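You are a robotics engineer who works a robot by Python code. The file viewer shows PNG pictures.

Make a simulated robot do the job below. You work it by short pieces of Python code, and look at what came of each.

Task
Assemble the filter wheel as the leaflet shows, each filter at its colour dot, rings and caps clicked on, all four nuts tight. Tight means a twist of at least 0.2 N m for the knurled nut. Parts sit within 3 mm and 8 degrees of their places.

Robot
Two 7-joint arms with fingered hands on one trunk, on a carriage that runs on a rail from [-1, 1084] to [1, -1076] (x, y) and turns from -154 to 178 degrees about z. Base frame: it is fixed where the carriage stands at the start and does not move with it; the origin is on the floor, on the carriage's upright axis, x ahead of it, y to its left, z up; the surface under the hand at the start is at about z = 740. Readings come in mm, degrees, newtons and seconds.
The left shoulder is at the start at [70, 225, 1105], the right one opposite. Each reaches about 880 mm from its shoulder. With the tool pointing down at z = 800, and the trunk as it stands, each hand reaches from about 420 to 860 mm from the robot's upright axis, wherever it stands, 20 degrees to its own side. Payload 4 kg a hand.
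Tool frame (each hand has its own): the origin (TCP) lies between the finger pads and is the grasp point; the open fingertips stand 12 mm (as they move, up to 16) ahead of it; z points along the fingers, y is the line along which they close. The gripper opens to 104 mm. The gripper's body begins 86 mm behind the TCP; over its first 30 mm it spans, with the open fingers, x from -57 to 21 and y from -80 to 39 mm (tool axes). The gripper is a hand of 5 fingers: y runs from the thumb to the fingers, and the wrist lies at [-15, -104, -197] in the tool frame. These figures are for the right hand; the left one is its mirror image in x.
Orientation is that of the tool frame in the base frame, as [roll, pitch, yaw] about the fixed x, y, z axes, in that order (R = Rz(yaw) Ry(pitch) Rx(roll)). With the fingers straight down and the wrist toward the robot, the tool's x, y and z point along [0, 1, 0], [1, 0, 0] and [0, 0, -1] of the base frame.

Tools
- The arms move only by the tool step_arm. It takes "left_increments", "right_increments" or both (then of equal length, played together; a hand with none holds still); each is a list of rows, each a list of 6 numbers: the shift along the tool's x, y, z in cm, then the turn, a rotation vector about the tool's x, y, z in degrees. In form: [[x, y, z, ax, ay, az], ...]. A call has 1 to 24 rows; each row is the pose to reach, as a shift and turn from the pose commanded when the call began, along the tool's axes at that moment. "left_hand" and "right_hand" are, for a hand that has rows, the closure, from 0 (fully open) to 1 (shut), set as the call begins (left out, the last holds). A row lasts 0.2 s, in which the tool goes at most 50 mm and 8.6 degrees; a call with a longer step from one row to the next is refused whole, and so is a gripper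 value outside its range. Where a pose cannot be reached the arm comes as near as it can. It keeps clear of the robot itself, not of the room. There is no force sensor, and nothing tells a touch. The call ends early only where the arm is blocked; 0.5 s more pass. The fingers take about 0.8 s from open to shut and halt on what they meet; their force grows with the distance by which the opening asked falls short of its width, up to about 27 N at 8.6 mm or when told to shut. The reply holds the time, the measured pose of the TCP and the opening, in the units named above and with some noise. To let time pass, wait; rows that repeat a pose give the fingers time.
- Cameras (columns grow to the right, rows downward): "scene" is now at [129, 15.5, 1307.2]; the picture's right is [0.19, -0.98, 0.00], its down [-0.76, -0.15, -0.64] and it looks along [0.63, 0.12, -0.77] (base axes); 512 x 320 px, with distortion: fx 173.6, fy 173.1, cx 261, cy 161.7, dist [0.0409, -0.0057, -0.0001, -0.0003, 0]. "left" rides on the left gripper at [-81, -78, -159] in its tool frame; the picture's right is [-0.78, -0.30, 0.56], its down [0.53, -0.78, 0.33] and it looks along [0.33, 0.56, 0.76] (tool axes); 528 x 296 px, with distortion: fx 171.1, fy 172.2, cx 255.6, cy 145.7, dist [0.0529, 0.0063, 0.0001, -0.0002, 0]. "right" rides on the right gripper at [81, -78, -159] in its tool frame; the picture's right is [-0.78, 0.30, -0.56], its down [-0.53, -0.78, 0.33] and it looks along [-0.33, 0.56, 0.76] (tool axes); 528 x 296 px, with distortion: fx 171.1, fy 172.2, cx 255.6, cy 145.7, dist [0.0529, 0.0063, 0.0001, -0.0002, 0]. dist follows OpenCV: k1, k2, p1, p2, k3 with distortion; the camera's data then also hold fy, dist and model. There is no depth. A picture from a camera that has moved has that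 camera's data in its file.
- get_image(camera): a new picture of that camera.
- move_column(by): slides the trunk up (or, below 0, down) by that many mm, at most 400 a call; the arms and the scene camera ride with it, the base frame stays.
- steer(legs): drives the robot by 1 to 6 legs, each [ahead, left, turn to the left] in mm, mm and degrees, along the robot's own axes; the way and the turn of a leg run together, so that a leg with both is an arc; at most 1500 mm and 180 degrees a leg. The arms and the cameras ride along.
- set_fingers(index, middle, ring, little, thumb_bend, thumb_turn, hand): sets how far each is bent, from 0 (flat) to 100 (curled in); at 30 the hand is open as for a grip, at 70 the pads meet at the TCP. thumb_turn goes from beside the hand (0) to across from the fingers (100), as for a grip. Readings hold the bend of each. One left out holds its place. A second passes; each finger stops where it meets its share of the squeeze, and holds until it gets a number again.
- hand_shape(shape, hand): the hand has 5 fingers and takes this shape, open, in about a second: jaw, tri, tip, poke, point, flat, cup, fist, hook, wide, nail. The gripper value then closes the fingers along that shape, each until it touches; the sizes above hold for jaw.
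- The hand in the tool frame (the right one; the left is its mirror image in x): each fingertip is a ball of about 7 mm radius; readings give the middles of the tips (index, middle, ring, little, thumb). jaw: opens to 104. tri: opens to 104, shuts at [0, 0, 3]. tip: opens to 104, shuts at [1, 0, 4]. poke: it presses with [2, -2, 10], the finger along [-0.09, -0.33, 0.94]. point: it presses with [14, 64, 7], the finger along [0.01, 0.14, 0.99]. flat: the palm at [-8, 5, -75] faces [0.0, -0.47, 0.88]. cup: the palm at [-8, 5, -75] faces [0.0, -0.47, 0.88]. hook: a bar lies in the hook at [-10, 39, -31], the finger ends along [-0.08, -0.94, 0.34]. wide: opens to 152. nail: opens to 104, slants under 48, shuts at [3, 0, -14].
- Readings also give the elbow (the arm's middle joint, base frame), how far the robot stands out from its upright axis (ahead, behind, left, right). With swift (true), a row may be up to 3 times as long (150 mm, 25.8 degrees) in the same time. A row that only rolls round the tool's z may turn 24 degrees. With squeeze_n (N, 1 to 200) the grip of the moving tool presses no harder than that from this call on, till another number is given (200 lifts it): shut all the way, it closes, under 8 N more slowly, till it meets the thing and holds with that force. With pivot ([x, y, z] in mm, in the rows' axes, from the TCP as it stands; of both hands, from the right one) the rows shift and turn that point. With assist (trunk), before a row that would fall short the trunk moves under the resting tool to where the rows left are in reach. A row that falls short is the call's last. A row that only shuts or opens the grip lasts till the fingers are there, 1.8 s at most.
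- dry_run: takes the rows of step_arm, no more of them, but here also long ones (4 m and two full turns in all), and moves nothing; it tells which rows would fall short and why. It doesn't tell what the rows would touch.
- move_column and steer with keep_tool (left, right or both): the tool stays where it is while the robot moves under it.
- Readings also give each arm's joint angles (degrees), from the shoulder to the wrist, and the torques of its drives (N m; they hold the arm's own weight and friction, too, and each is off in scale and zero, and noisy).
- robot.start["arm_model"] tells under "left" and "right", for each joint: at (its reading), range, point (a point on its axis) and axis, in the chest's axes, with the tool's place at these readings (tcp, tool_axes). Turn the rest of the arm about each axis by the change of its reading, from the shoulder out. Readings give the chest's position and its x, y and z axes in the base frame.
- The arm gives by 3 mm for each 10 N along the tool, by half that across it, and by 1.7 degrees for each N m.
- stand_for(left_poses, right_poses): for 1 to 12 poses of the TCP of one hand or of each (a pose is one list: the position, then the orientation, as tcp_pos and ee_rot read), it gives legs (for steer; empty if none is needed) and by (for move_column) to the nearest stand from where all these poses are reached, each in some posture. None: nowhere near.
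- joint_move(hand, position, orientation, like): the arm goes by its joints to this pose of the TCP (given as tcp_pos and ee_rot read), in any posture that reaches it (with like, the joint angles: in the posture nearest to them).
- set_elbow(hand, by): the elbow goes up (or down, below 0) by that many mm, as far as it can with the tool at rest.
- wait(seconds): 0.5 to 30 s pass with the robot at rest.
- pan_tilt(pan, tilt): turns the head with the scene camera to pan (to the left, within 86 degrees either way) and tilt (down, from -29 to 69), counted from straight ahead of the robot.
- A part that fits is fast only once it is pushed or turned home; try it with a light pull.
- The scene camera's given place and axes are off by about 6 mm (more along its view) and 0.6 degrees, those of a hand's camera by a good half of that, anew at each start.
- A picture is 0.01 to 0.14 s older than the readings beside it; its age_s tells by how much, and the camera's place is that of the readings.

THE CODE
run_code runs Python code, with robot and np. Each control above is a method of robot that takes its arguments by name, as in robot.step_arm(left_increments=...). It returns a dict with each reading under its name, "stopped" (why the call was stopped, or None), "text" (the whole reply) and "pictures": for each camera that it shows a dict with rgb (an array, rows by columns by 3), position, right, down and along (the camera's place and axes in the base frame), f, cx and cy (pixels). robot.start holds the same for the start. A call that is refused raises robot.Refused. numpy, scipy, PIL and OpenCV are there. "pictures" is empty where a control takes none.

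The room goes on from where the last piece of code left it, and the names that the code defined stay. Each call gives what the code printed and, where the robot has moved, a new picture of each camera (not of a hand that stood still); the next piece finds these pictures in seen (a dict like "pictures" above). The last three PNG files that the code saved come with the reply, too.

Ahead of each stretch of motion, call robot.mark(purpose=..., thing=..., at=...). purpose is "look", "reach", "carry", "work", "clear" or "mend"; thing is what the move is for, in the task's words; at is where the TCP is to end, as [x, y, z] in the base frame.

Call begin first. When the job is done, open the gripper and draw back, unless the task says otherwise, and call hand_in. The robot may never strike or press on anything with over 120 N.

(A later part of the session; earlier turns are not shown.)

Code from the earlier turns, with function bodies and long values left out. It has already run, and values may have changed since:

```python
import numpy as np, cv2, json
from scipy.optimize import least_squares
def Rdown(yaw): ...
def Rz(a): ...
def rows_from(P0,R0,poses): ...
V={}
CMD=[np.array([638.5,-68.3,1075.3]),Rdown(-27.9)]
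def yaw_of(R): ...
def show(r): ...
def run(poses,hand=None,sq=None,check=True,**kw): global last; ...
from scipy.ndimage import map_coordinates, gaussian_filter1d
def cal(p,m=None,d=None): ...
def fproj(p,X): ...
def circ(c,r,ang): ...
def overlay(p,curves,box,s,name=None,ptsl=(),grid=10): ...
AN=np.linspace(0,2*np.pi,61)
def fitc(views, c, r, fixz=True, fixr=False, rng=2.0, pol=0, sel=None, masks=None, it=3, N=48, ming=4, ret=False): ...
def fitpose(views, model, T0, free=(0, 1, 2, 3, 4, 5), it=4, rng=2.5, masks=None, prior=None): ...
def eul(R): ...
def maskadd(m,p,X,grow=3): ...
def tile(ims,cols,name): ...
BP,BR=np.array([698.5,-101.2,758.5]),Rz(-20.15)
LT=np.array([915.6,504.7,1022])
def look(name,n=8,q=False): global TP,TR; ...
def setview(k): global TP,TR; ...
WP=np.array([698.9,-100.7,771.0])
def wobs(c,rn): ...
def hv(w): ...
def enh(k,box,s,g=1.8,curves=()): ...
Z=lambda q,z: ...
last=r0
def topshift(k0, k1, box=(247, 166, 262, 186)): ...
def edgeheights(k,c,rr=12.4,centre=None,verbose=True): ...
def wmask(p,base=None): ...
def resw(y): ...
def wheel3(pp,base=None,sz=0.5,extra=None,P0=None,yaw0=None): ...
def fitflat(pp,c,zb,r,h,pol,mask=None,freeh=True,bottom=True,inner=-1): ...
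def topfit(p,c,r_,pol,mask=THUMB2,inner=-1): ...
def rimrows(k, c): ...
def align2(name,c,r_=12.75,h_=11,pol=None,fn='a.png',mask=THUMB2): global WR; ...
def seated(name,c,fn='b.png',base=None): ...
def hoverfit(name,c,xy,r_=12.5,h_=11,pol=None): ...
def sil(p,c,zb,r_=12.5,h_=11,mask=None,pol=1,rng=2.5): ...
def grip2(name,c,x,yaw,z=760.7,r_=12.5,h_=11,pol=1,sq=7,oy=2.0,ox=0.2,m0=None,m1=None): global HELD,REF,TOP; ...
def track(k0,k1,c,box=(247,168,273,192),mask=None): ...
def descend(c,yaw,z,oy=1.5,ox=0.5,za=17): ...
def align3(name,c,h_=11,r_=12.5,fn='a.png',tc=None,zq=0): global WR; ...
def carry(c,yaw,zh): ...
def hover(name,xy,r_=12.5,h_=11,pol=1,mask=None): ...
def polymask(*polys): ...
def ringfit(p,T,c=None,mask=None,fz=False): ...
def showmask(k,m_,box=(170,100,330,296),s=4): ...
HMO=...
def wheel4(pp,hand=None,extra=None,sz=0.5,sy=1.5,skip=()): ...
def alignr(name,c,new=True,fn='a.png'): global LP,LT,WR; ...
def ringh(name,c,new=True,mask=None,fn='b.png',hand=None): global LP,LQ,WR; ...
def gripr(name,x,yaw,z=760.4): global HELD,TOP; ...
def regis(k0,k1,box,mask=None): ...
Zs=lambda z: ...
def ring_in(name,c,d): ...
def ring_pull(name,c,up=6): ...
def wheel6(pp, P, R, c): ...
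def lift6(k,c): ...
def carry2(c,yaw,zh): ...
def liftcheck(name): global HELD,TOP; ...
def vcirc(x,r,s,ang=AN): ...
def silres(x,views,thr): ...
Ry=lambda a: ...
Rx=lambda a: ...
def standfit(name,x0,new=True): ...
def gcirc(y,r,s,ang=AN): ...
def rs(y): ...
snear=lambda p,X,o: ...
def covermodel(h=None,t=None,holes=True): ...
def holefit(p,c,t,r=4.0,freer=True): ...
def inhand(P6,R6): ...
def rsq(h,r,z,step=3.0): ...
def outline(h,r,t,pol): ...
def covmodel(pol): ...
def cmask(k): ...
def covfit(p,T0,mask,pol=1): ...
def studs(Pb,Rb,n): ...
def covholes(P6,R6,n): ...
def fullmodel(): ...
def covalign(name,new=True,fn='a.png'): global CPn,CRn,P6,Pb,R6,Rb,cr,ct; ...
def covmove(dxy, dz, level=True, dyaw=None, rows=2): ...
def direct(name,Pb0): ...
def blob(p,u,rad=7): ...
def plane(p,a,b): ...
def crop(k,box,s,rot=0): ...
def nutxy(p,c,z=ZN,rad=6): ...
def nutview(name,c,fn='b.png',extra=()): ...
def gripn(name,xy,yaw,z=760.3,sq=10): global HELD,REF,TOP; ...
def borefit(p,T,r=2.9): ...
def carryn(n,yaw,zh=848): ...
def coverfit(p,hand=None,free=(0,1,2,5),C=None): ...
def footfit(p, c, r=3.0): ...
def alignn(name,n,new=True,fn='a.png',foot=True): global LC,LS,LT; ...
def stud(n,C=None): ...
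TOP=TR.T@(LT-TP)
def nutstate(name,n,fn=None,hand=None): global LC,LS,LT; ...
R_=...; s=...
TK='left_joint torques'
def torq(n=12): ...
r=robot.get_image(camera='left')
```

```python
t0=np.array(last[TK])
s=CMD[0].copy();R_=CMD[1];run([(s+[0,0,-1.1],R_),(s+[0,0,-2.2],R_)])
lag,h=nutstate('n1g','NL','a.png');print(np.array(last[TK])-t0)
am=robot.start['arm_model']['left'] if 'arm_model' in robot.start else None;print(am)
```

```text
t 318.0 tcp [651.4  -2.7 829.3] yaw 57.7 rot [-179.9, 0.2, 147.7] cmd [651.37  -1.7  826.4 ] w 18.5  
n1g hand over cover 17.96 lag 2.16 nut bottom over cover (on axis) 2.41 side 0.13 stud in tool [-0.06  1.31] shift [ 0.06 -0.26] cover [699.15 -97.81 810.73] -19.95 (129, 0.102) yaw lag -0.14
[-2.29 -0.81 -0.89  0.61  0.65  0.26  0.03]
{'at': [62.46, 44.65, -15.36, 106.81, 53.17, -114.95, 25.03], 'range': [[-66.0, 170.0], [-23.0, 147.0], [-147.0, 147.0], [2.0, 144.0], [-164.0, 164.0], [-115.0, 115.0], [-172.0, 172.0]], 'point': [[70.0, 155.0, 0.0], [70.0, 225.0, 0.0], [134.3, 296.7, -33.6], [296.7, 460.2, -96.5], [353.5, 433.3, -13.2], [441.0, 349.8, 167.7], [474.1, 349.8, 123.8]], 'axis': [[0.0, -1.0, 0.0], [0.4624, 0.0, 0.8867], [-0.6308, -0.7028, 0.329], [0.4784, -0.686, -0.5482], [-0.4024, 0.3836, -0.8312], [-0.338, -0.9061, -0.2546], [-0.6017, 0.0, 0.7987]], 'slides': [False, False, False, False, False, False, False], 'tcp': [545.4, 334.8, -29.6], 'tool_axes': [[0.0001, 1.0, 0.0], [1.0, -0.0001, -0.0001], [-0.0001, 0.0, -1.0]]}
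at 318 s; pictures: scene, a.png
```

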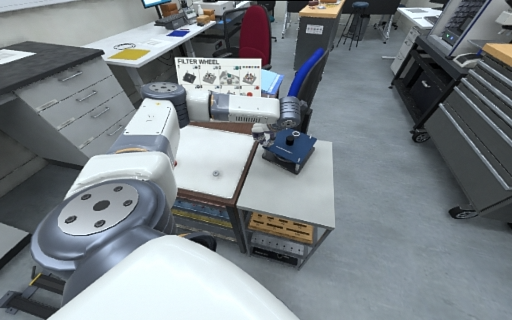

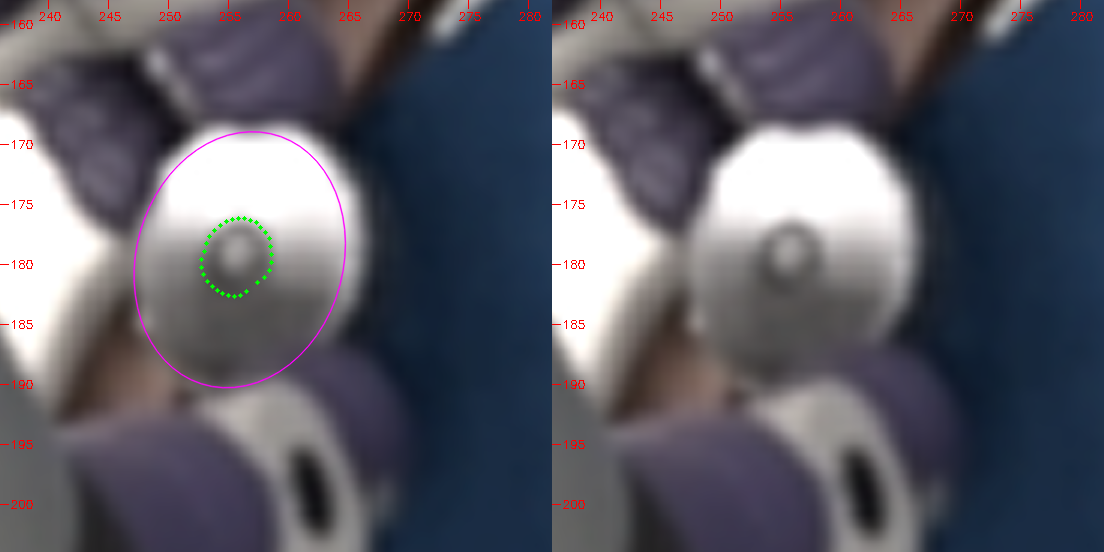

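```python
rows=[]
for k in ['M5','M7','G4','G5','O4','O5','O10','O20','P5','P6','Y6','Y7','B6','B7','R6','R7','r1c','r1d','r1g','r1j','r2f','r2g','r3c','r3d','r3m','r4c','r5c','r5d','r6c','r6m','r7c','r7m']:
    pp=setview(k);cp,cR=V[k]['cmd']
    if np.linalg.norm(TP[:2]-WP[:2])>70 or abs(TR[2,2])<0.99:continue
    mk=maskadd(wmask(pp,HMO),pp,np.r_[circ(WP,72,AN),circ(WP-[0,0,10],72,AN)],2)
    P_,R_,ib,eb=fitpose([pp],outline(89.8,9,17,1),(np.array([698.5,-100,757.9]),BR),free=(0,1,2,5),masks=[mk])
    Bc=cp+(P_-TP);yw=yaw_of(cR)
    # the same at the height of the TCP and straight under it
    print(k,'%.0f'%yw,Bc,'yaw %.2f'%(eul(R_)[2]),ib)
    if ib[0]>80 and ib[1]<0.13:rows.append(np.r_[yw,Bc])
rows=np.array(rows);yw=np.radians(rows[:,0]);A=np.zeros((2*len(rows),4));A[0::2]=np.c_[np.ones_like(yw),0*yw,np.cos(yw),-np.sin(yw)];A[1::2]=np.c_[0*yw,np.ones_like(yw),np.sin(yw),np.cos(yw)]
b=rows[:,1:3].ravel();sol=least_squares(lambda x:A@x-b,[698,-100,0,0],loss='soft_l1',f_scale=0.5).x;print(sol,np.std(A@sol-b))
p=setview('n1g')
```

```text
M5 -15 [ 698.36 -100.19  751.5 ] yaw -20.22 (162, 0.111)
M7 -15 [ 699.65 -100.42  756.96] yaw -20.24 (171, 0.11)
G4 -0 [699.57 -99.6  757.21] yaw -19.86 (89, 0.083)
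G5 -0 [700.1  -99.38 755.7 ] yaw -19.96 (84, 0.09)
O4 -60 [ 698.83 -101.82  757.22] yaw -20.01 (98, 0.134)
O5 -60 [ 699.05 -101.51  756.39] yaw -19.97 (96, 0.109)
O10 -60 [700.39 -99.52 754.55] yaw -20.13 (107, 0.1)
O20 -60 [ 698.11 -101.66  755.71] yaw -19.85 (95, 0.109)
P6 75 [697.36 -98.57 757.97] yaw -20.30 (166, 0.109)
Y6 20 [698.51 -99.33 757.66] yaw -19.72 (157, 0.099)
Y7 20 [699.11 -99.41 758.24] yaw -20.09 (156, 0.087)
B6 -45 [ 698.68 -101.32  757.31] yaw -20.15 (150, 0.13)
B7 -45 [ 698.65 -100.57  757.26] yaw -20.09 (150, 0.113)
R6 -55 [ 698.03 -100.89  757.08] yaw -20.19 (127, 0.078)
R7 -55 [ 698.35 -101.26  756.81] yaw -20.20 (124, 0.087)
r1c 6 [699.73 -98.56 756.93] yaw -20.05 (97, 0.098)
r1d 6 [700.   -98.87 756.85] yaw -20.13 (95, 0.087)
r1g 6 [699.49 -99.65 757.56] yaw -20.11 (99, 0.092)
r1j 6 [699.19 -99.5  756.91] yaw -20.01 (102, 0.1)
r2f -42 [ 698.74 -100.58  756.93] yaw -20.16 (149, 0.101)
r2g -42 [ 698.4  -100.69  757.19] yaw -20.19 (150, 0.12)
r3c 78 [697.44 -98.04 757.29] yaw -19.86 (163, 0.106)
r3d 78 [697.29 -98.46 757.02] yaw -20.18 (166, 0.097)
r3m 78 [697.16 -98.45 757.25] yaw -20.18 (167, 0.102)
r4c 70 [697.99 -98.79 757.41] yaw -20.15 (92, 0.041)
r5c -54 [ 698.42 -101.54  756.57] yaw -20.01 (117, 0.146)
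r5d -54 [ 698.59 -100.75  756.13] yaw -19.91 (115, 0.115)
r6c -50 [697.09 -99.48 756.77] yaw -20.10 (97, 0.079)
r6m -50 [ 698.35 -100.34  756.9 ] yaw -20.07 (120, 0.072)
r7c 19 [699.06 -99.12 757.31] yaw -20.05 (159, 0.095)
r7m 19 [698.92 -99.45 757.48] yaw -20.09 (157, 0.088)
[697.54 -99.85   1.51   0.23] 0.5831311647719001
at 318 s; pictures: none, as the robot has not moved
```

```python
PIV=np.array([-0.3,-0.4,0])
def turn(S0,y1,dz=0,step=18,hand=None,sq=None,check=True,S1=None,pre=0):
    y0=yaw_of(CMD[1]);z0=CMD[0][2];n=max(2,int(np.ceil(abs(y1-y0)/step)));ps=[]
    Sa=(CMD[0]+CMD[1]@PIV)[:2]
    for k in range(1,n+1):
        f=k/n;R=Rdown(y0+(y1-y0)*f);Sx=Sa+(np.array(S0[:2])-Sa)*min(1,2*f)
        ps.append((np.r_[Sx,z0+dz*f]-R@PIV,R))
    return run([(CMD[0].copy(),CMD[1].copy())]*pre+ps,hand,sq,check)
c=stud('NL');robot.mark(purpose='work',thing='first knurled nut: screw on',at=[c[0],c[1],826])
S0=np.array([651.7,-2.3])
try:
    turn(S0,-10,0,step=12)
    lag,h=nutstate('n1h','NL','a.png');print(last[TK],last['left_fingertips'])
except Exception as e_:print(e_)
```

```text
t 319.6 tcp [652.9  -2.5 829.4] yaw -9.9 rot [179.9, -0.1, 80.1] cmd [652.15  -2.07 826.4 ] w 19.1  
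n1h hand over cover 16.20 lag 1.19 nut bottom over cover (on axis) 2.93 side 1.02 stud in tool [ 0.06 -0.28] shift [0.75 0.13] cover [696.69 -98.5  812.73] -20.54 (158, 0.187) yaw lag 0.08
[7.96, 1.54, 8.84, 0.03, -0.31, 0.35, 0.08] [[-7.6, 15.1, 2.3], [8.8, 13.7, 4.1], [25.3, -4.8, -65.8], [36.3, -6.3, -69.8], [-0.4, -17.6, 2.2]]
at 320 s; pictures: scene, left, a.png
```

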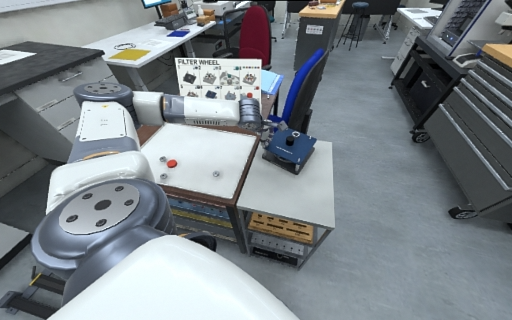

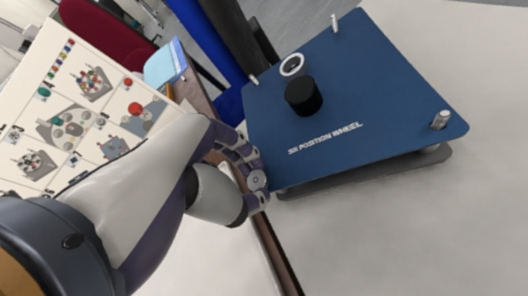

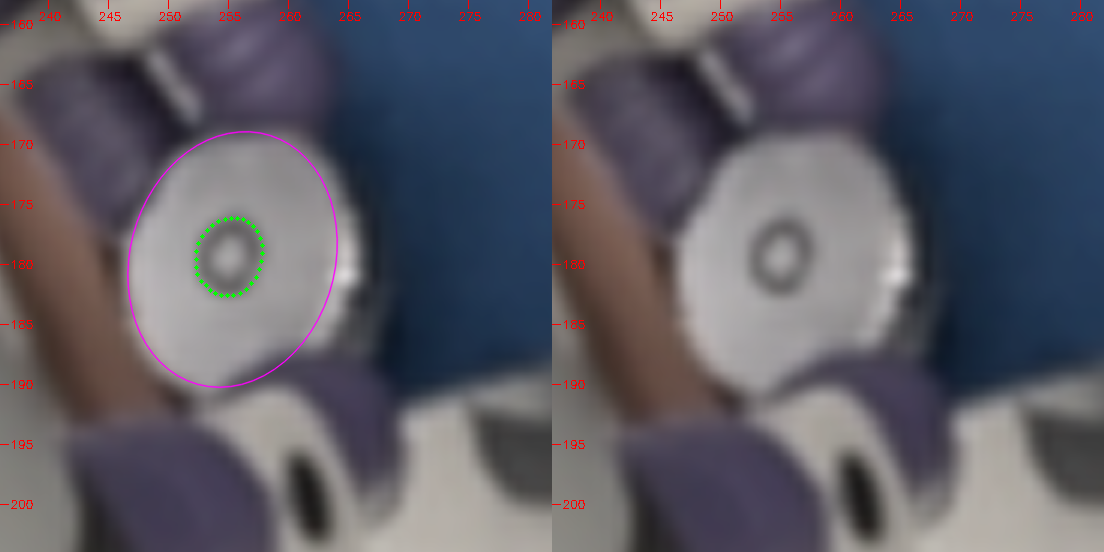

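```python
try:
    turn(S0,-80,-0.2,step=18)
    lag,h=nutstate('n1i','NL','a.png');print(last[TK],last['left_fingertips'])
except Exception as e_:print(e_)
ims=[]
for k in ('n1h','n1i'):
    pp=cal(V[k]);P,R,i2,e2=coverfit(pp);ims.append(overlay(pp,[rsq(87.2,9,0,1)[0]@R.T+P],(228,0,528,220),3,None,[e2],20))
tile(ims,2,'b.png')
```

```text
t 320.9 tcp [651.5  -3.3 827.9] yaw -80.0 rot [179.8, -0.2, 10.0] cmd [652.06  -2.64 826.2 ] w 19.2  
n1i hand over cover 16.88 lag 1.27 nut bottom over cover (on axis) 3.71 side 1.13 stud in tool [-0.44  0.8 ] shift [ 1.78 -0.28] cover [ 697.36 -100.55  810.72] -20.12 (56, 0.083) yaw lag -0.10
[8.42, 0.39, 9.1, -0.05, 0.42, 0.25, 0.05] [[-8.3, 14.3, 3.3], [8.8, 13.7, 4.1], [25.3, -4.8, -65.8], [36.3, -6.3, -69.8], [1.0, -17.9, 1.8]]
at 321 s; pictures: scene, left, a.png, b.png
```

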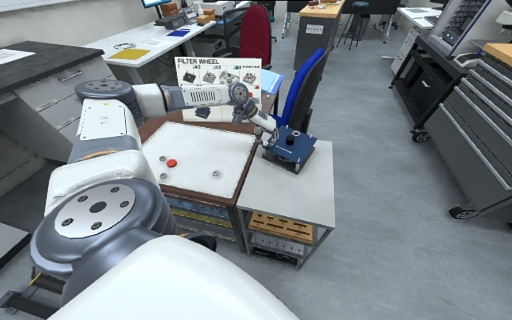

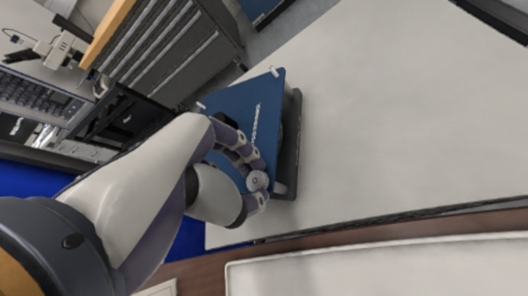

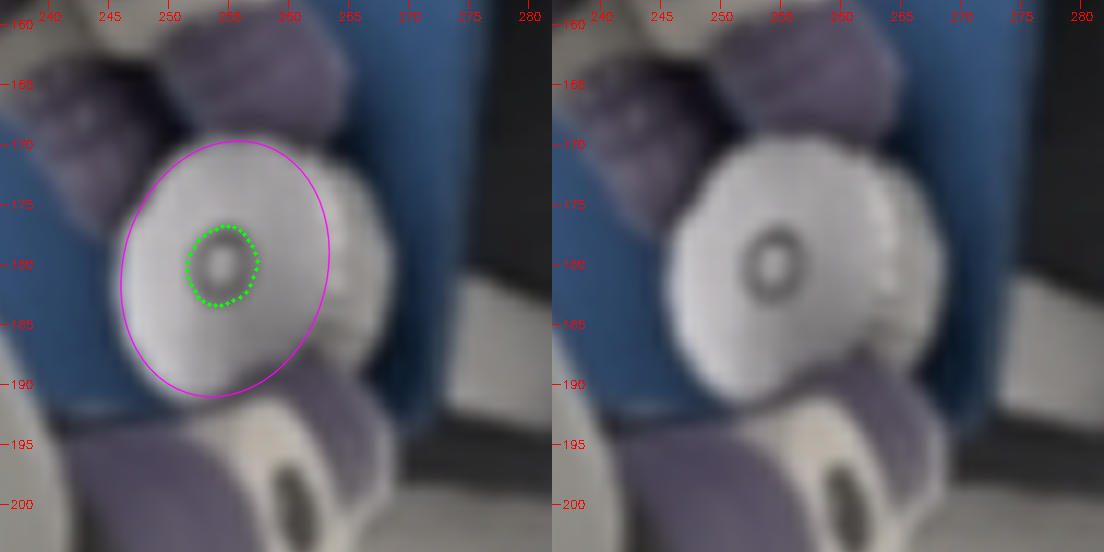

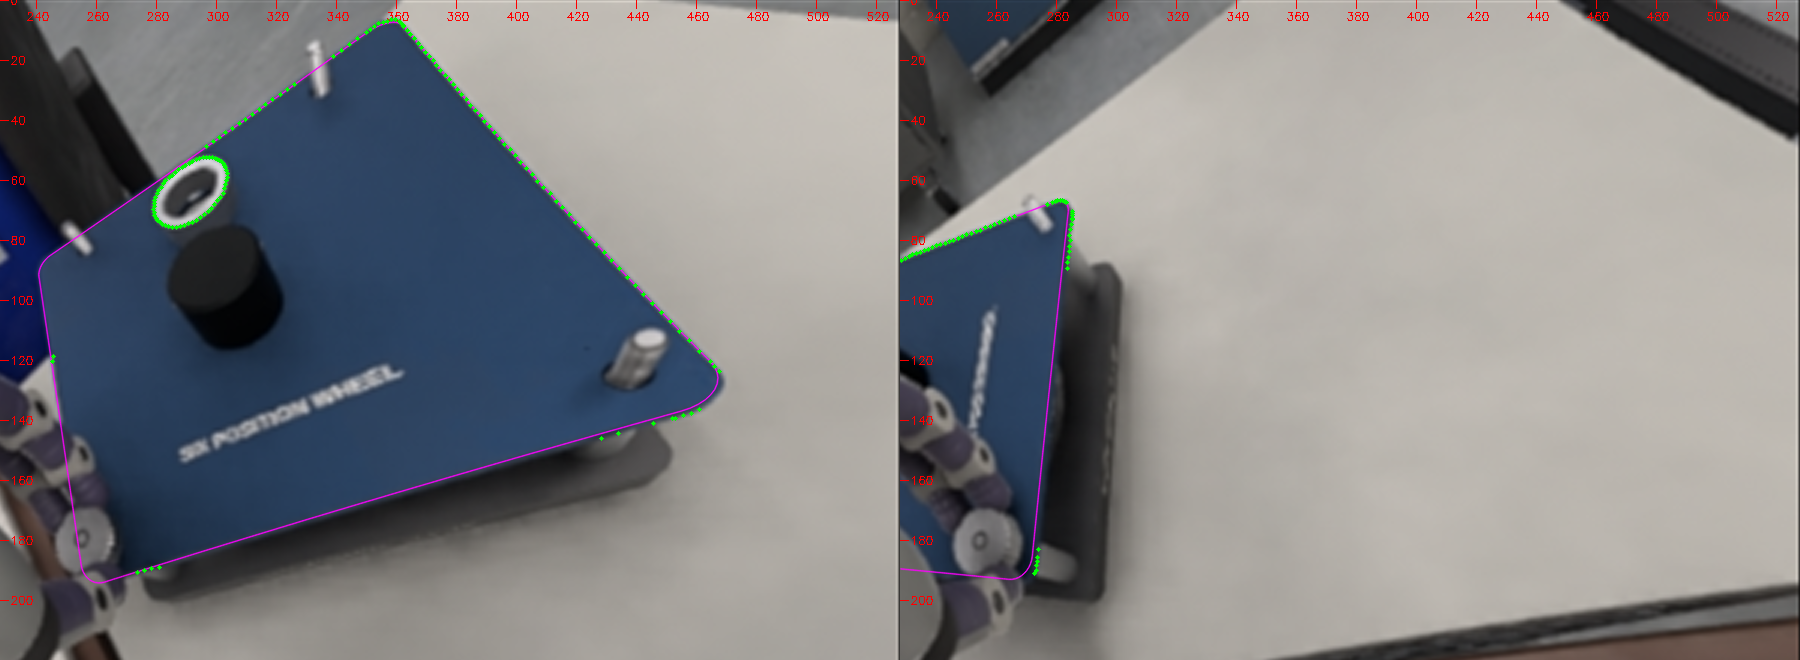

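```python
def canturn(S,z,y0,y1,first=None):
    ys=np.linspace(y0,y1,int(abs(y1-y0)/15)+2);ps=([] if first is None else first)+[(np.r_[S,z],Rdown(y)) for y in ys]
    t=robot.dry_run(left_increments=rows_from(CMD[0],CMD[1],ps))['text'].split('\n')[0];return t[:110],np.round(ys)
print(canturn(S0,827,-80,-170));print(canturn(S0,827,-80,110))
for pz,px,py in ((15.5,51.17,-0.75),(14.2,51.6,0.15),(13,52,1.0)):
    PORT=np.array([px,py,pz])
    print(pz,[(k,np.round(coverfit(cal(V[k]))[0],1).tolist(),coverfit(cal(V[k]))[2][1]) for k in ('n1c','n1g','n1h')])
```

```text
('every row is in reach', array([ -80.,  -93., -106., -119., -131., -144., -157., -170.]))
('left hand would fall short: row 14 (row 14: joint 6, 7 at its end (1 is at the shoulder); short by 1.0 mm and ', array([-80., -65., -51., -36., -22.,  -7.,   8.,  22.,  37.,  52.,  66.,  81.,  95., 110.]))
15.5 [('n1c', [698.3, -98.1, 811.2], 0.14), ('n1g', [699.2, -97.8, 810.7], 0.102), ('n1h', [696.7, -98.5, 812.7], 0.187)]
14.2 [('n1c', [698.1, -98.4, 811.6], 0.116), ('n1g', [699.0, -98.2, 811.2], 0.116), ('n1h', [696.8, -98.7, 812.5], 0.094)]
13 [('n1c', [697.8, -98.8, 811.9], 0.154), ('n1g', [698.8, -98.7, 811.6], 0.166), ('n1h', [698.6, -99.8, 811.4], 0.084)]
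at 321 s; pictures: scene
```

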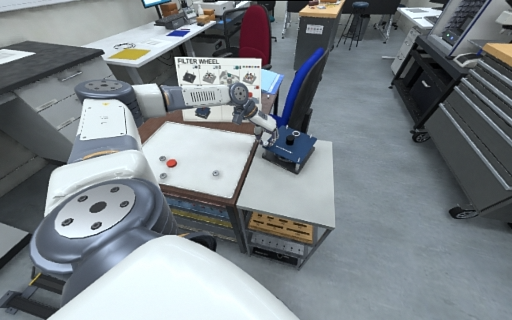

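```python
PORT=np.array([51.7,0.3,13.9]);S0=np.array([652.4,-2.1])
turn(S0,-150,0,step=15);print(last[TK],last['left_elbow'],last['left_joint angles'])
p=look('n1j',10);T,i,e=borefit(p,TP+TR@TOP);print('shift',TR.T@(T-TP)-TOP)
run([(CMD[0]+[0,0,1.5],CMD[1])],hand=hv(30),sq=200,check=False)
p=look('n1k',10);T,i,e=borefit(p,np.r_[LS[:2],827.8]);print('bore',T,'in tool',TR.T@(T-TP),'cmd frame',CMD[0]+T-TP)
tile([enh('n1j',(236,158,282,204),12,1.4),enh('n1k',(236,158,282,204),12,1.4)],2,'a.png')
```

```text
t 322.4 tcp [651.4  -3.2 827.7] yaw -150.0 rot [179.9, 0.1, -60.0] cmd [652.2   -2.56 826.2 ] w 18.1  
[13.31, 0.49, 7.33, -0.17, 0.49, -0.32, 0.02] [477.0, 194.9, 1075.1] [81.6, 55.0, -90.9, 60.7, 122.7, -97.9, -116.7]
n1j true [652.96  -3.15 827.72] yaw -149.97 tilt [-0.12 -0.1 ] true-cmd [ 0.76 -0.59  1.52] dz -0.04
shift [ 0.95 -0.16 -0.  ]
t 323.0 tcp [651.8  -3.2 827.9] yaw -150.1 rot [179.9, 0.1, -60.1] cmd [652.2   -2.56 827.7 ] w 23.8  
n1k true [653.32  -3.14 827.92] yaw -150.02 tilt [-0.14 -0.11] true-cmd [ 1.12 -0.58  0.22] dz -0.05
bore [652.68  -3.65 827.8 ] in tool [0.12 0.81 0.12] cmd frame [651.56  -3.07 827.58]
at 323 s; pictures: scene, left, a.png
```

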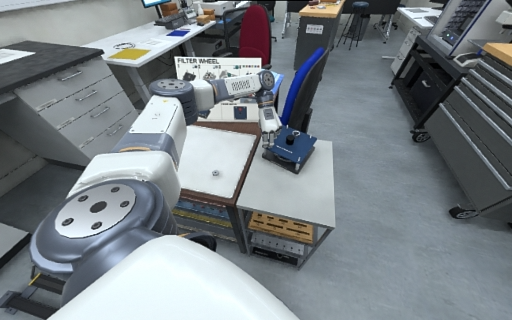

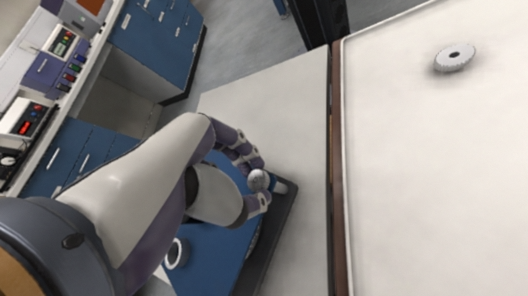

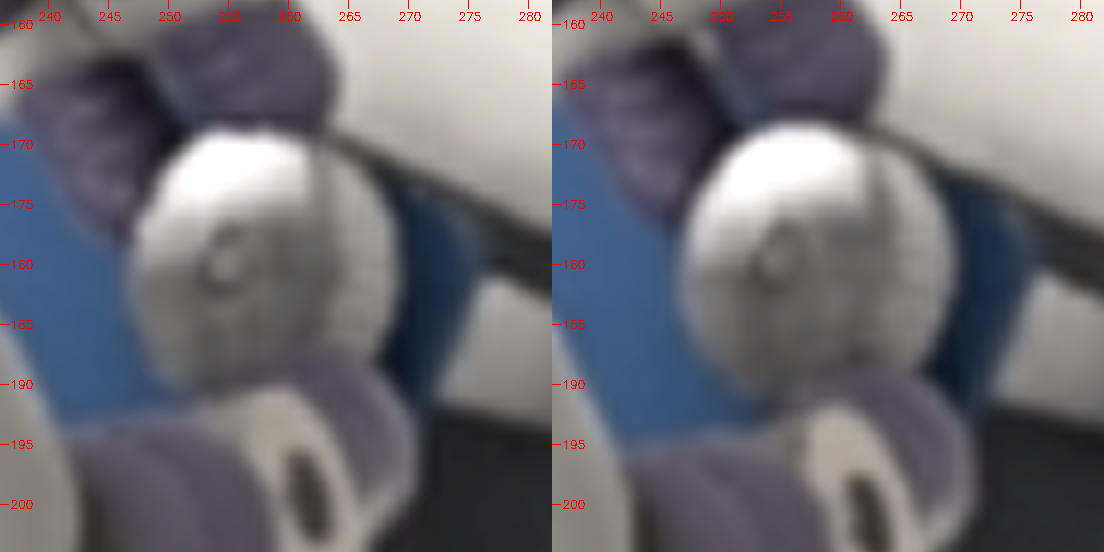

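```python
S0=np.array([652.1,-2.2])
turn(S0,85,0.2,step=23.5)
def topfitn(p,T):
    # outline of the nut's top face against what lies behind it, and the tip of the stud
    x,i,e=fitc([p],T,11.5,fixz=True,fixr=True,rng=2.0,pol=0,N=60,ming=5,ret=True);return x[:3],i,e
def nuth(name,n,new=True,fn='a.png',r0=None):
    global LC,LS
    p=look(name,12,q=True) if new else setview(name)
    P,R,i2,e2=coverfit(p);LC=(P,R);c=stud(n,LC);LS=c
    T,i,e=topfitn(p,np.r_[c[:2],P[2]+15.5])
    v=T-p['position'];o=p['position'];t=((c[:2]-o[:2])@v[:2])/(v[:2]@v[:2]);Q=o+t*v
    print(name,'nut top over cover %.2f'%(Q[2]-P[2]),'side %.2f'%np.linalg.norm(Q[:2]-c[:2]),i,'stud in tool',(TR.T@(c-TP))[:2],'hand over cover %.2f'%(TP[2]-P[2]),'cover',P,'%.2f'%eul(R)[2],i2)
    q=dict(p);q['rgb']=np.clip(p['rgb']*1.2,0,255).astype(np.uint8)
    if fn:tile([overlay(q,[circ(T,11.5,AN),circ(c+[0,0,17.5],2.1,AN)],(236,158,282,204),12,None,list(e),5),overlay(q,[],(236,158,282,204),12,None,[],5)],2,fn)
nuth('n1l','NL');nuth('n1g','NL',False,'b.png');p=setview('n1l')
```

```text
Traceback (most recent call last):
  File "code223", line 2, in <module>
    turn(S0,85,0.2,step=23.5)
    ~~~~^^^^^^^^^^^^^^^^^^^^^
  File "code219", line 8, in turn
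    return run([(CMD[0].copy(),CMD[1].copy())]*pre+ps,hand,sq,check)
  File "code10", line 27, in run
    if not d['text'].startswith('every row'): raise Exception(d['text'])
                                              ^^^^^^^^^^^^^^^^^^^^^^^^^^
Exception: left hand would fall short: row 8, 9, 10 (row 8: joint 6, 7 at its end (1 is at the shoulder); short by 1.0 mm and 101.0 degrees; another posture of the arm reaches the last pose; with assist the robot looks for a place from which the rows are in reach)
left fingertips at the last pose, as now bent (base frame): [[663.0, 15.0, 824.0], [646.0, 16.0, 824.0], [627.0, -4.0, 894.0], [615.0, -5.0, 898.0], [651.0, -23.0, 825.0]]
at 323 s; pictures: scene
```

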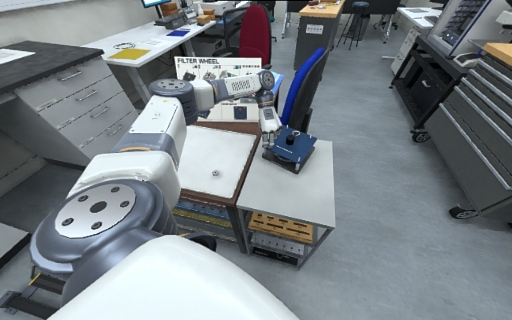

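```python
def turn(S0,y1,dz=0,step=20,hand=None,sq=None,pre=0,post=0):
    global last
    y0=yaw_of(CMD[1]);z0=CMD[0][2];P0,R0=CMD[0].copy(),CMD[1].copy()
    n=max(2,int(np.ceil(abs(y1-y0)/step-1e-6)));Sa=(P0+R0@PIV)[:2];rows=[[0.]*6]*pre
    for k in range(1,n+1):
        f=k/n;dy=(y1-y0)*f;R=Rz(dy)@R0;Sx=Sa+(np.array(S0[:2])-Sa)*min(1,2*f);P=np.r_[Sx,z0+dz*f]-R@PIV
        rows.append(list(map(float,np.r_[R0.T@(P-P0)/10,0,0,-dy])))
    rows+=[rows[-1]]*post
    t=robot.dry_run(left_increments=rows)['text']
    if not t.startswith('every row'):raise Exception(t)
    a=dict(left_increments=rows)
    if hand is not None:a['left_hand']=float(hand)
    if sq is not None:a['squeeze_n']=sq
    r=robot.step_arm(**a);last=r;CMD[0],CMD[1]=P,R
    if r['stopped'] or 'short' in r['text']:print(r['text']);raise Exception('stopped')
    show(r);return r
def topfitn(p,T):
    x,i,e=fitc([p],T,11.5,fixz=True,fixr=True,rng=2.0,pol=0,N=60,ming=5,ret=True);return x[:3],i,e
def nuth(name,n,new=True,fn='a.png',r0=None):
    global LC,LS
    p=look(name,12,q=True) if new else setview(name)
    P,R,i2,e2=coverfit(p);LC=(P,R);c=stud(n,LC);LS=c
    T,i,e=topfitn(p,np.r_[c[:2],P[2]+15.5])
    v=T-p['position'];o=p['position'];t=((c[:2]-o[:2])@v[:2])/(v[:2]@v[:2]);Q=o+t*v
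    print(name,'nut top over cover %.2f'%(Q[2]-P[2]),'side %.2f'%np.linalg.norm(Q[:2]-c[:2]),i,'stud in tool',(TR.T@(c-TP))[:2],'hand over cover %.2f'%(TP[2]-P[2]),'cover',P,'%.2f'%eul(R)[2],i2)
    q=dict(p);q['rgb']=np.clip(p['rgb']*1.2,0,255).astype(np.uint8)
    if fn:tile([overlay(q,[circ(T,11.5,AN),circ(c+[0,0,17.5],2.1,AN)],(236,158,282,204),12,None,list(e),5),overlay(q,[],(236,158,282,204),12,None,[],5)],2,fn)
turn(S0,85,0.2,step=23.5)
nuth('n1l','NL');nuth('n1g','NL',False,'b.png');p=setview('n1l')
```

```text
t 325.9 tcp [653.3  -1.7 829.9] yaw 84.9 rot [179.8, 0.2, 174.9] cmd [651.84  -1.78 827.9 ] w 31.9  
n1l nut top over cover 16.37 side 1.08 (42, 0.3) stud in tool [0.43 1.01] hand over cover 18.27 cover [697.3  -96.99 811.16] -20.16 (81, 0.087)
n1g nut top over cover 14.11 side 0.32 (55, 0.25) stud in tool [-0.68  1.57] hand over cover 17.43 cover [698.98 -98.31 811.27] -20.44 (130, 0.125)
at 326 s; pictures: scene, left, a.png, b.png
```

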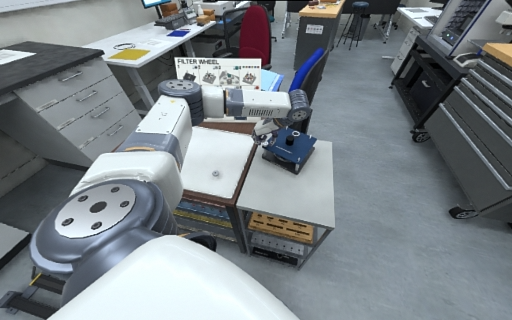

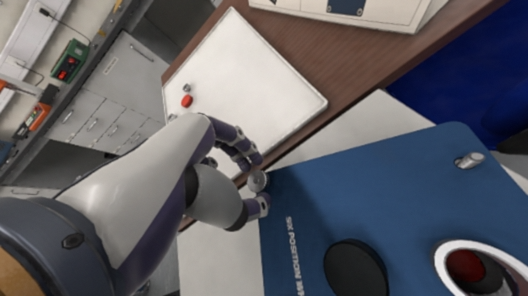

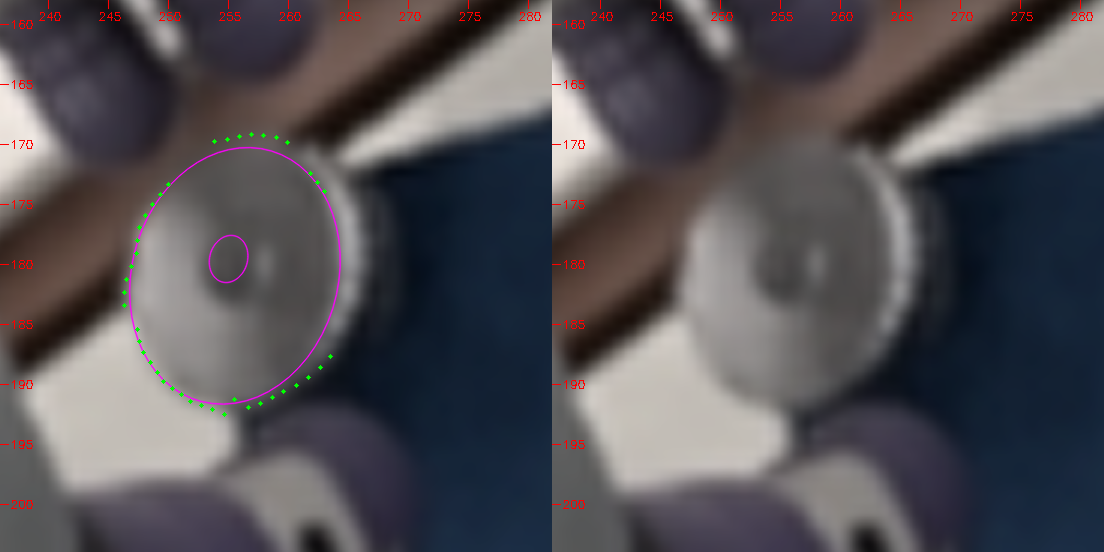

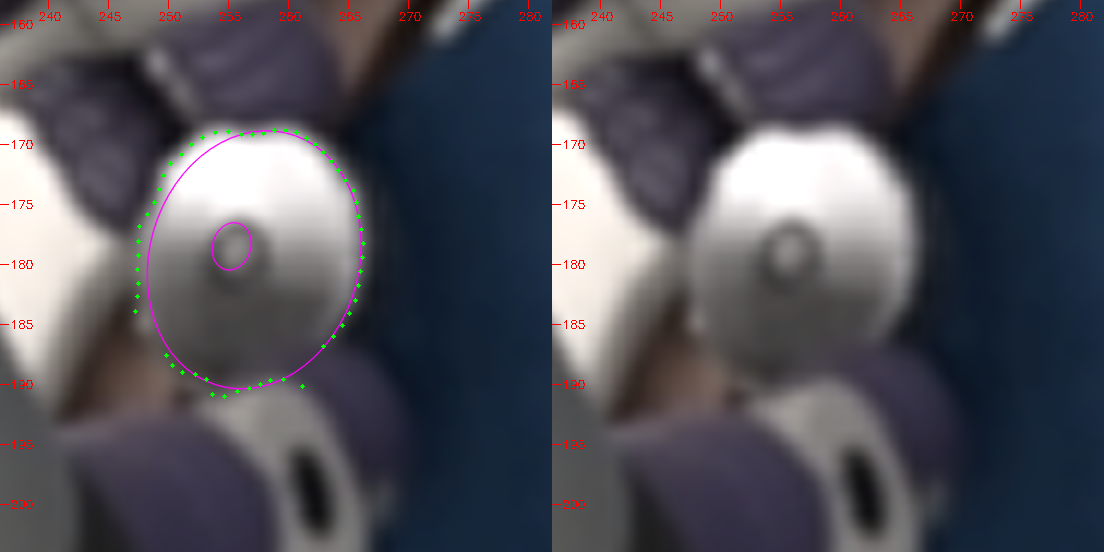

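```python
def stroke(name,y1,dz=-0.6,sq=12,step=20,fn='a.png',n='NL'):
    r=turn(S0,y1,dz,step=step,hand=1.0,sq=sq,pre=1)
    p=look(name,8,q=True);ft=np.array(r['left_fingertips'])[[0,1,4]]
    print('   torques',r[TK],'tips',ft.tolist(),'twist of tips %.1f'%((ft[0,0]+ft[1,0])/2-ft[2,0]),'yaw lag %.2f'%(yaw_of(TR)-yaw_of(CMD[1])),'true-cmd',TP-CMD[0])
    return enh(name,(232,154,286,214),8,1.4)
CMD0=CMD[0].copy()
a=stroke('n1m',-150,dz=-0.9)
tile([enh('n1j',(232,154,286,214),8,1.4),a],2,'a.png')
```

```text
t 330.1 tcp [651.7  -3.4 827.4] yaw -150.1 rot [179.8, 0.0, -60.1] cmd [651.9   -2.66 827.  ] w 18.6  
   torques [13.57, 1.03, 8.65, -0.95, 0.51, -0.62, 0.19] tips [[-8.3, 14.5, 2.8], [8.9, 13.3, 3.6], [0.5, -18.1, 2.1]] twist of tips -0.2 yaw lag -0.25 true-cmd [-0.74 -0.45  0.72]
at 330 s; pictures: scene, left, a.png
```

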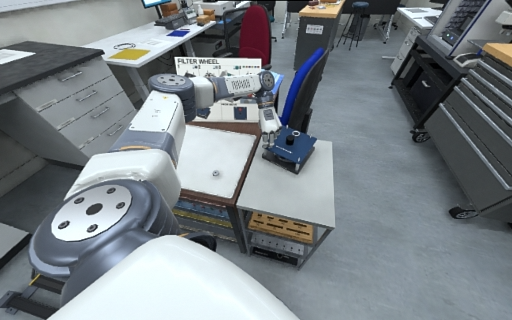

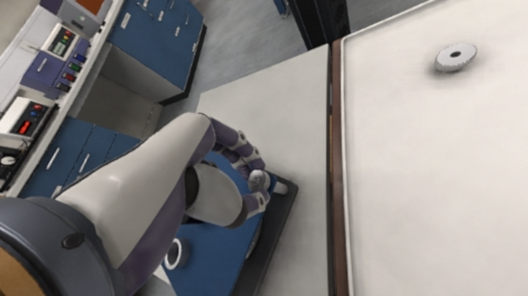

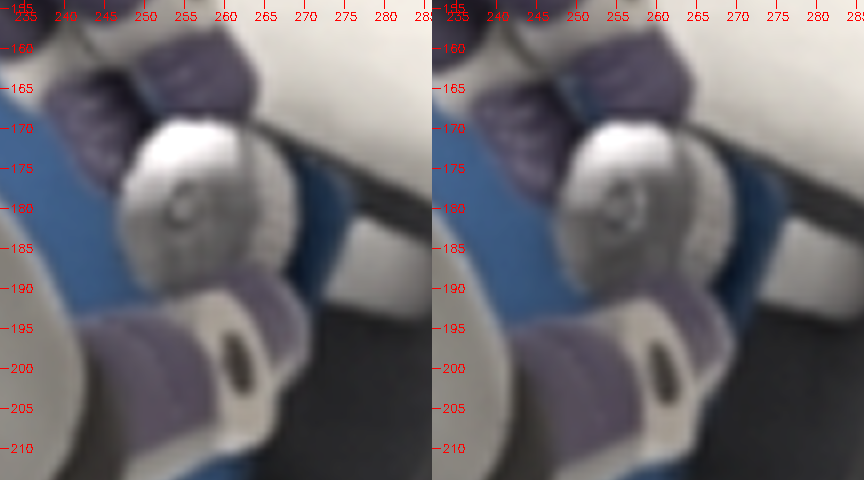

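```python
def back(y0,dz=0):
    return turn(S0,y0,dz,step=23.5,hand=hv(30),sq=200,pre=1)
back(85,0.0)
p=look('n1n',12,q=True)
b=stroke('n1o',-150,dz=-0.6)
tile([enh('n1l',(232,154,286,214),8,1.4),enh('n1n',(232,154,286,214),8,1.4),a,b],4,'a.png')
```

```text
t 333.8 tcp [653.4  -1.8 826.5] yaw 85.2 rot [180.0, 0.1, 175.2] cmd [651.84  -1.78 827.  ] w 32.1  
t 337.5 tcp [652.1  -3.3 825. ] yaw -150.0 rot [179.6, 0.0, -60.0] cmd [651.9   -2.66 826.4 ] w 19.4  
   torques [15.18, 1.35, 7.76, -1.32, 0.14, -0.76, 0.23] tips [[-9.1, 14.1, 2.7], [8.9, 12.9, 2.9], [-0.3, -18.2, 2.6]] twist of tips 0.2 yaw lag -0.08 true-cmd [-1.12  0.5  -1.09]
at 338 s; pictures: scene, a.png
```

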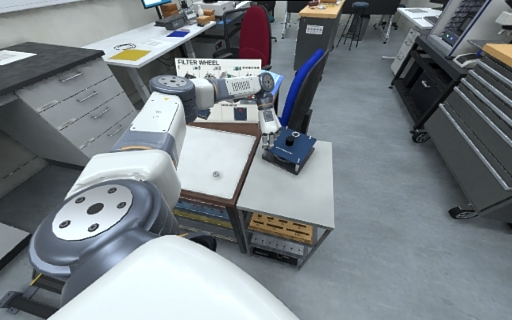

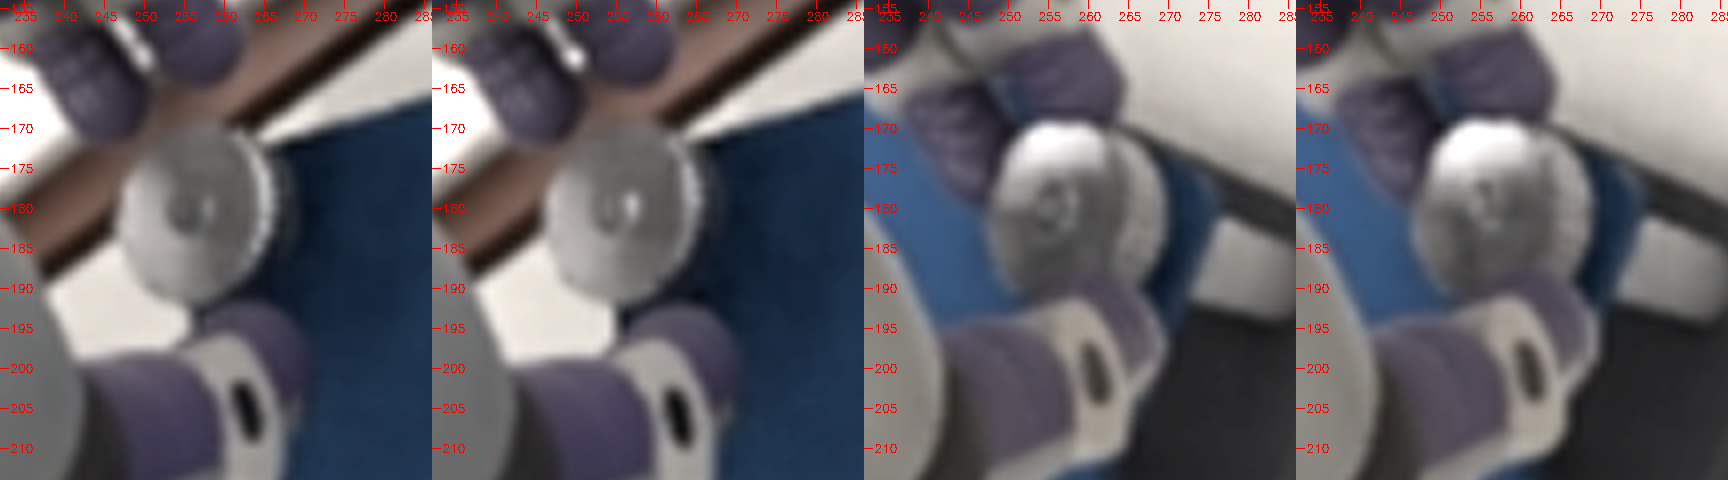

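```python
back(85,0.0)
p=look('n1p',12,q=True)
c_=stroke('n1q',-150,dz=-0.9)
tile([enh('n1n',(232,154,286,214),8,1.4),enh('n1p',(232,154,286,214),8,1.4),b,c_],4,'a.png')
```

```text
t 341.2 tcp [651.7  -2.8 826. ] yaw 85.3 rot [-179.9, 0.1, 175.3] cmd [651.84  -1.78 826.4 ] w 32.4  
t 345.3 tcp [652.3  -4.1 826.5] yaw -150.1 rot [180.0, 0.1, -60.1] cmd [651.9   -2.66 825.5 ] w 17.1  
   torques [13.82, 1.78, 7.25, -1.17, 0.12, -0.61, 0.2] tips [[-7.4, 14.1, 4.0], [9.3, 12.8, 3.8], [1.0, -19.1, 3.0]] twist of tips -0.0 yaw lag -0.14 true-cmd [ 0.51 -0.75  0.82]
at 345 s; pictures: scene, a.png
```

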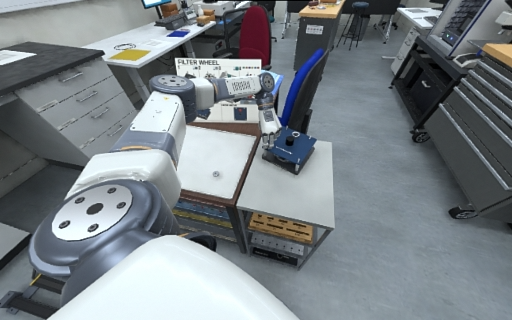

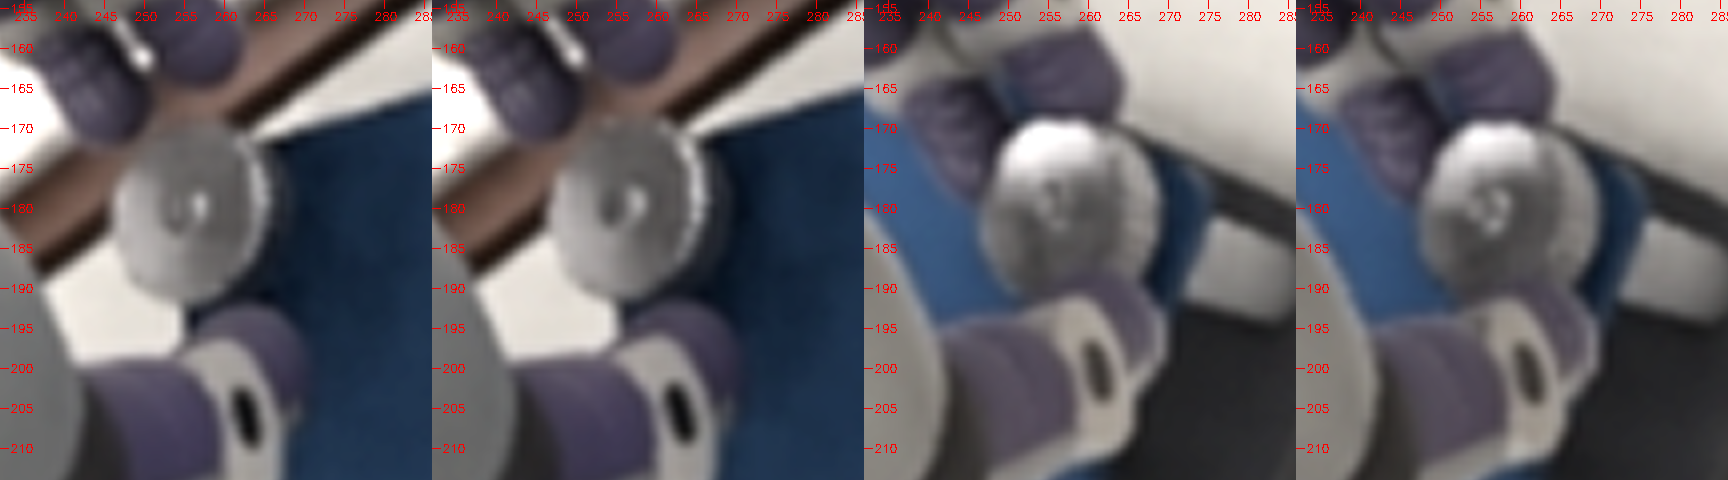

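```python
def edgex(k,y0,y1,x0,x1,sg):
    g=V[k]['rgb'].astype(float).mean(2);xs=np.arange(x0,x1,0.05);pr=np.mean([map_coordinates(g,[np.full_like(xs,y),xs],order=3) for y in range(y0,y1)],0);d_=gaussian_filter1d(pr,8,order=1)*sg;return xs[d_.argmax()]
for k in ['n1j','n1k','n1m','n1o','n1q']:
    a_=edgex(k,179,184,266,272.5,-1);b_=edgex(k,183,189,271.5,278,1);c2=edgex(k,180,186,244,250,1);pf=edgex(k,184,190,286,296,-1)
    print(k,'nut right %.2f left %.2f cover %.2f  diff %.2f'%(a_,c2,b_,b_-a_),'post foot %.2f'%pf)
for k in ['n1l','n1n','n1p']:
    print(k,'nut',regis('n1l',k,(258,168,269,192)),'nut left',regis('n1l',k,(245,183,256,194)),'stud',regis('n1l',k,(251,175,260,185)),'cover edge',regis('n1l',k,(268,160,290,175)),regis('n1l',k,(252,215,268,240)))
```

```text
n1j nut right 269.00 left 246.65 cover 274.85  diff 5.85 post foot 286.90
n1k nut right 269.40 left 246.65 cover 274.65  diff 5.25 post foot 286.85
n1m nut right 269.65 left 247.40 cover 274.80  diff 5.15 post foot 286.90
n1o nut right 268.75 left 246.40 cover 274.15  diff 5.40 post foot 286.70
n1q nut right 269.70 left 247.40 cover 274.60  diff 4.90 post foot 286.70
n1l nut [0. 0.] nut left [ 0. -0.] stud [-0.  0.] cover edge [-0. -0.] [ 0. -0.]
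n1n nut [-0.65 -0.34] nut left [-0.74 -0.23] stud [-1.31  0.08] cover edge [-0.52 -0.47] [-1.05  1.17]
n1p nut [ 0.02 -1.07] nut left [-0.35 -0.64] stud [-0.69 -0.57] cover edge [-0.06 -1.04] [-0.61  0.65]
at 345 s; pictures: none, as the robot has not moved
```

```python
def regm(k0,k1,m_):
    a=V[k0]['rgb'].astype(float).mean(2);b=V[k1]['rgb'].astype(float).mean(2);yy,xx=np.nonzero(m_);A=a[yy,xx]
    s=least_squares(lambda y:(map_coordinates(b,[yy+y[1],xx+y[0]],order=3)*y[2]+y[3]-A),[0.01,0.01,1,0],jac='3-point');return s.x[:2]
mcov=polymask([(269,167),(288,162),(289,168),(270,173)],[(256,222),(263,222),(264,240),(257,240)])
mnut=polymask([(244,184),(249,184),(254,190),(254,194),(250,194),(245,189)],[(261,173),(266,172),(269,180),(266,189),(260,192),(260,188),(263,181)])
mst=polymask([(251,176),(259,176),(259,184),(251,184)])
for k in ['n1n','n1p']:
    a_,b_,c2=regm('n1l',k,mcov),regm('n1l',k,mnut),regm('n1l',k,mst);print(k,'cover',a_,'nut',b_,'stud',c2,'nut-cover',b_-a_,'nut-stud',b_-c2)
p=cal(V['n1l']);c=stud('NL');print('px per mm down',fproj(p,c+[0,0,14])-fproj(p,c+[0,0,15]))
im=[showmask(k,mcov|mnut|mst,(236,158,296,245),7) for k in ('n1l','n1n','n1p')];tile(im+[enh(k,(240,163,275,198),12,1.5) for k in ('n1l','n1n','n1p')],3,'a.png')
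```

```text
n1n cover [-1.18 -0.24] nut [-0.7  -0.28] stud [-1.33  0.09] nut-cover [ 0.49 -0.04] nut-stud [ 0.63 -0.37]
n1p cover [-0.72 -0.82] nut [-0.01 -0.83] stud [-0.71 -0.57] nut-cover [ 0.71 -0.02] nut-stud [ 0.7  -0.26]
px per mm down [[0.49 0.17]]
at 345 s; pictures: a.png
```

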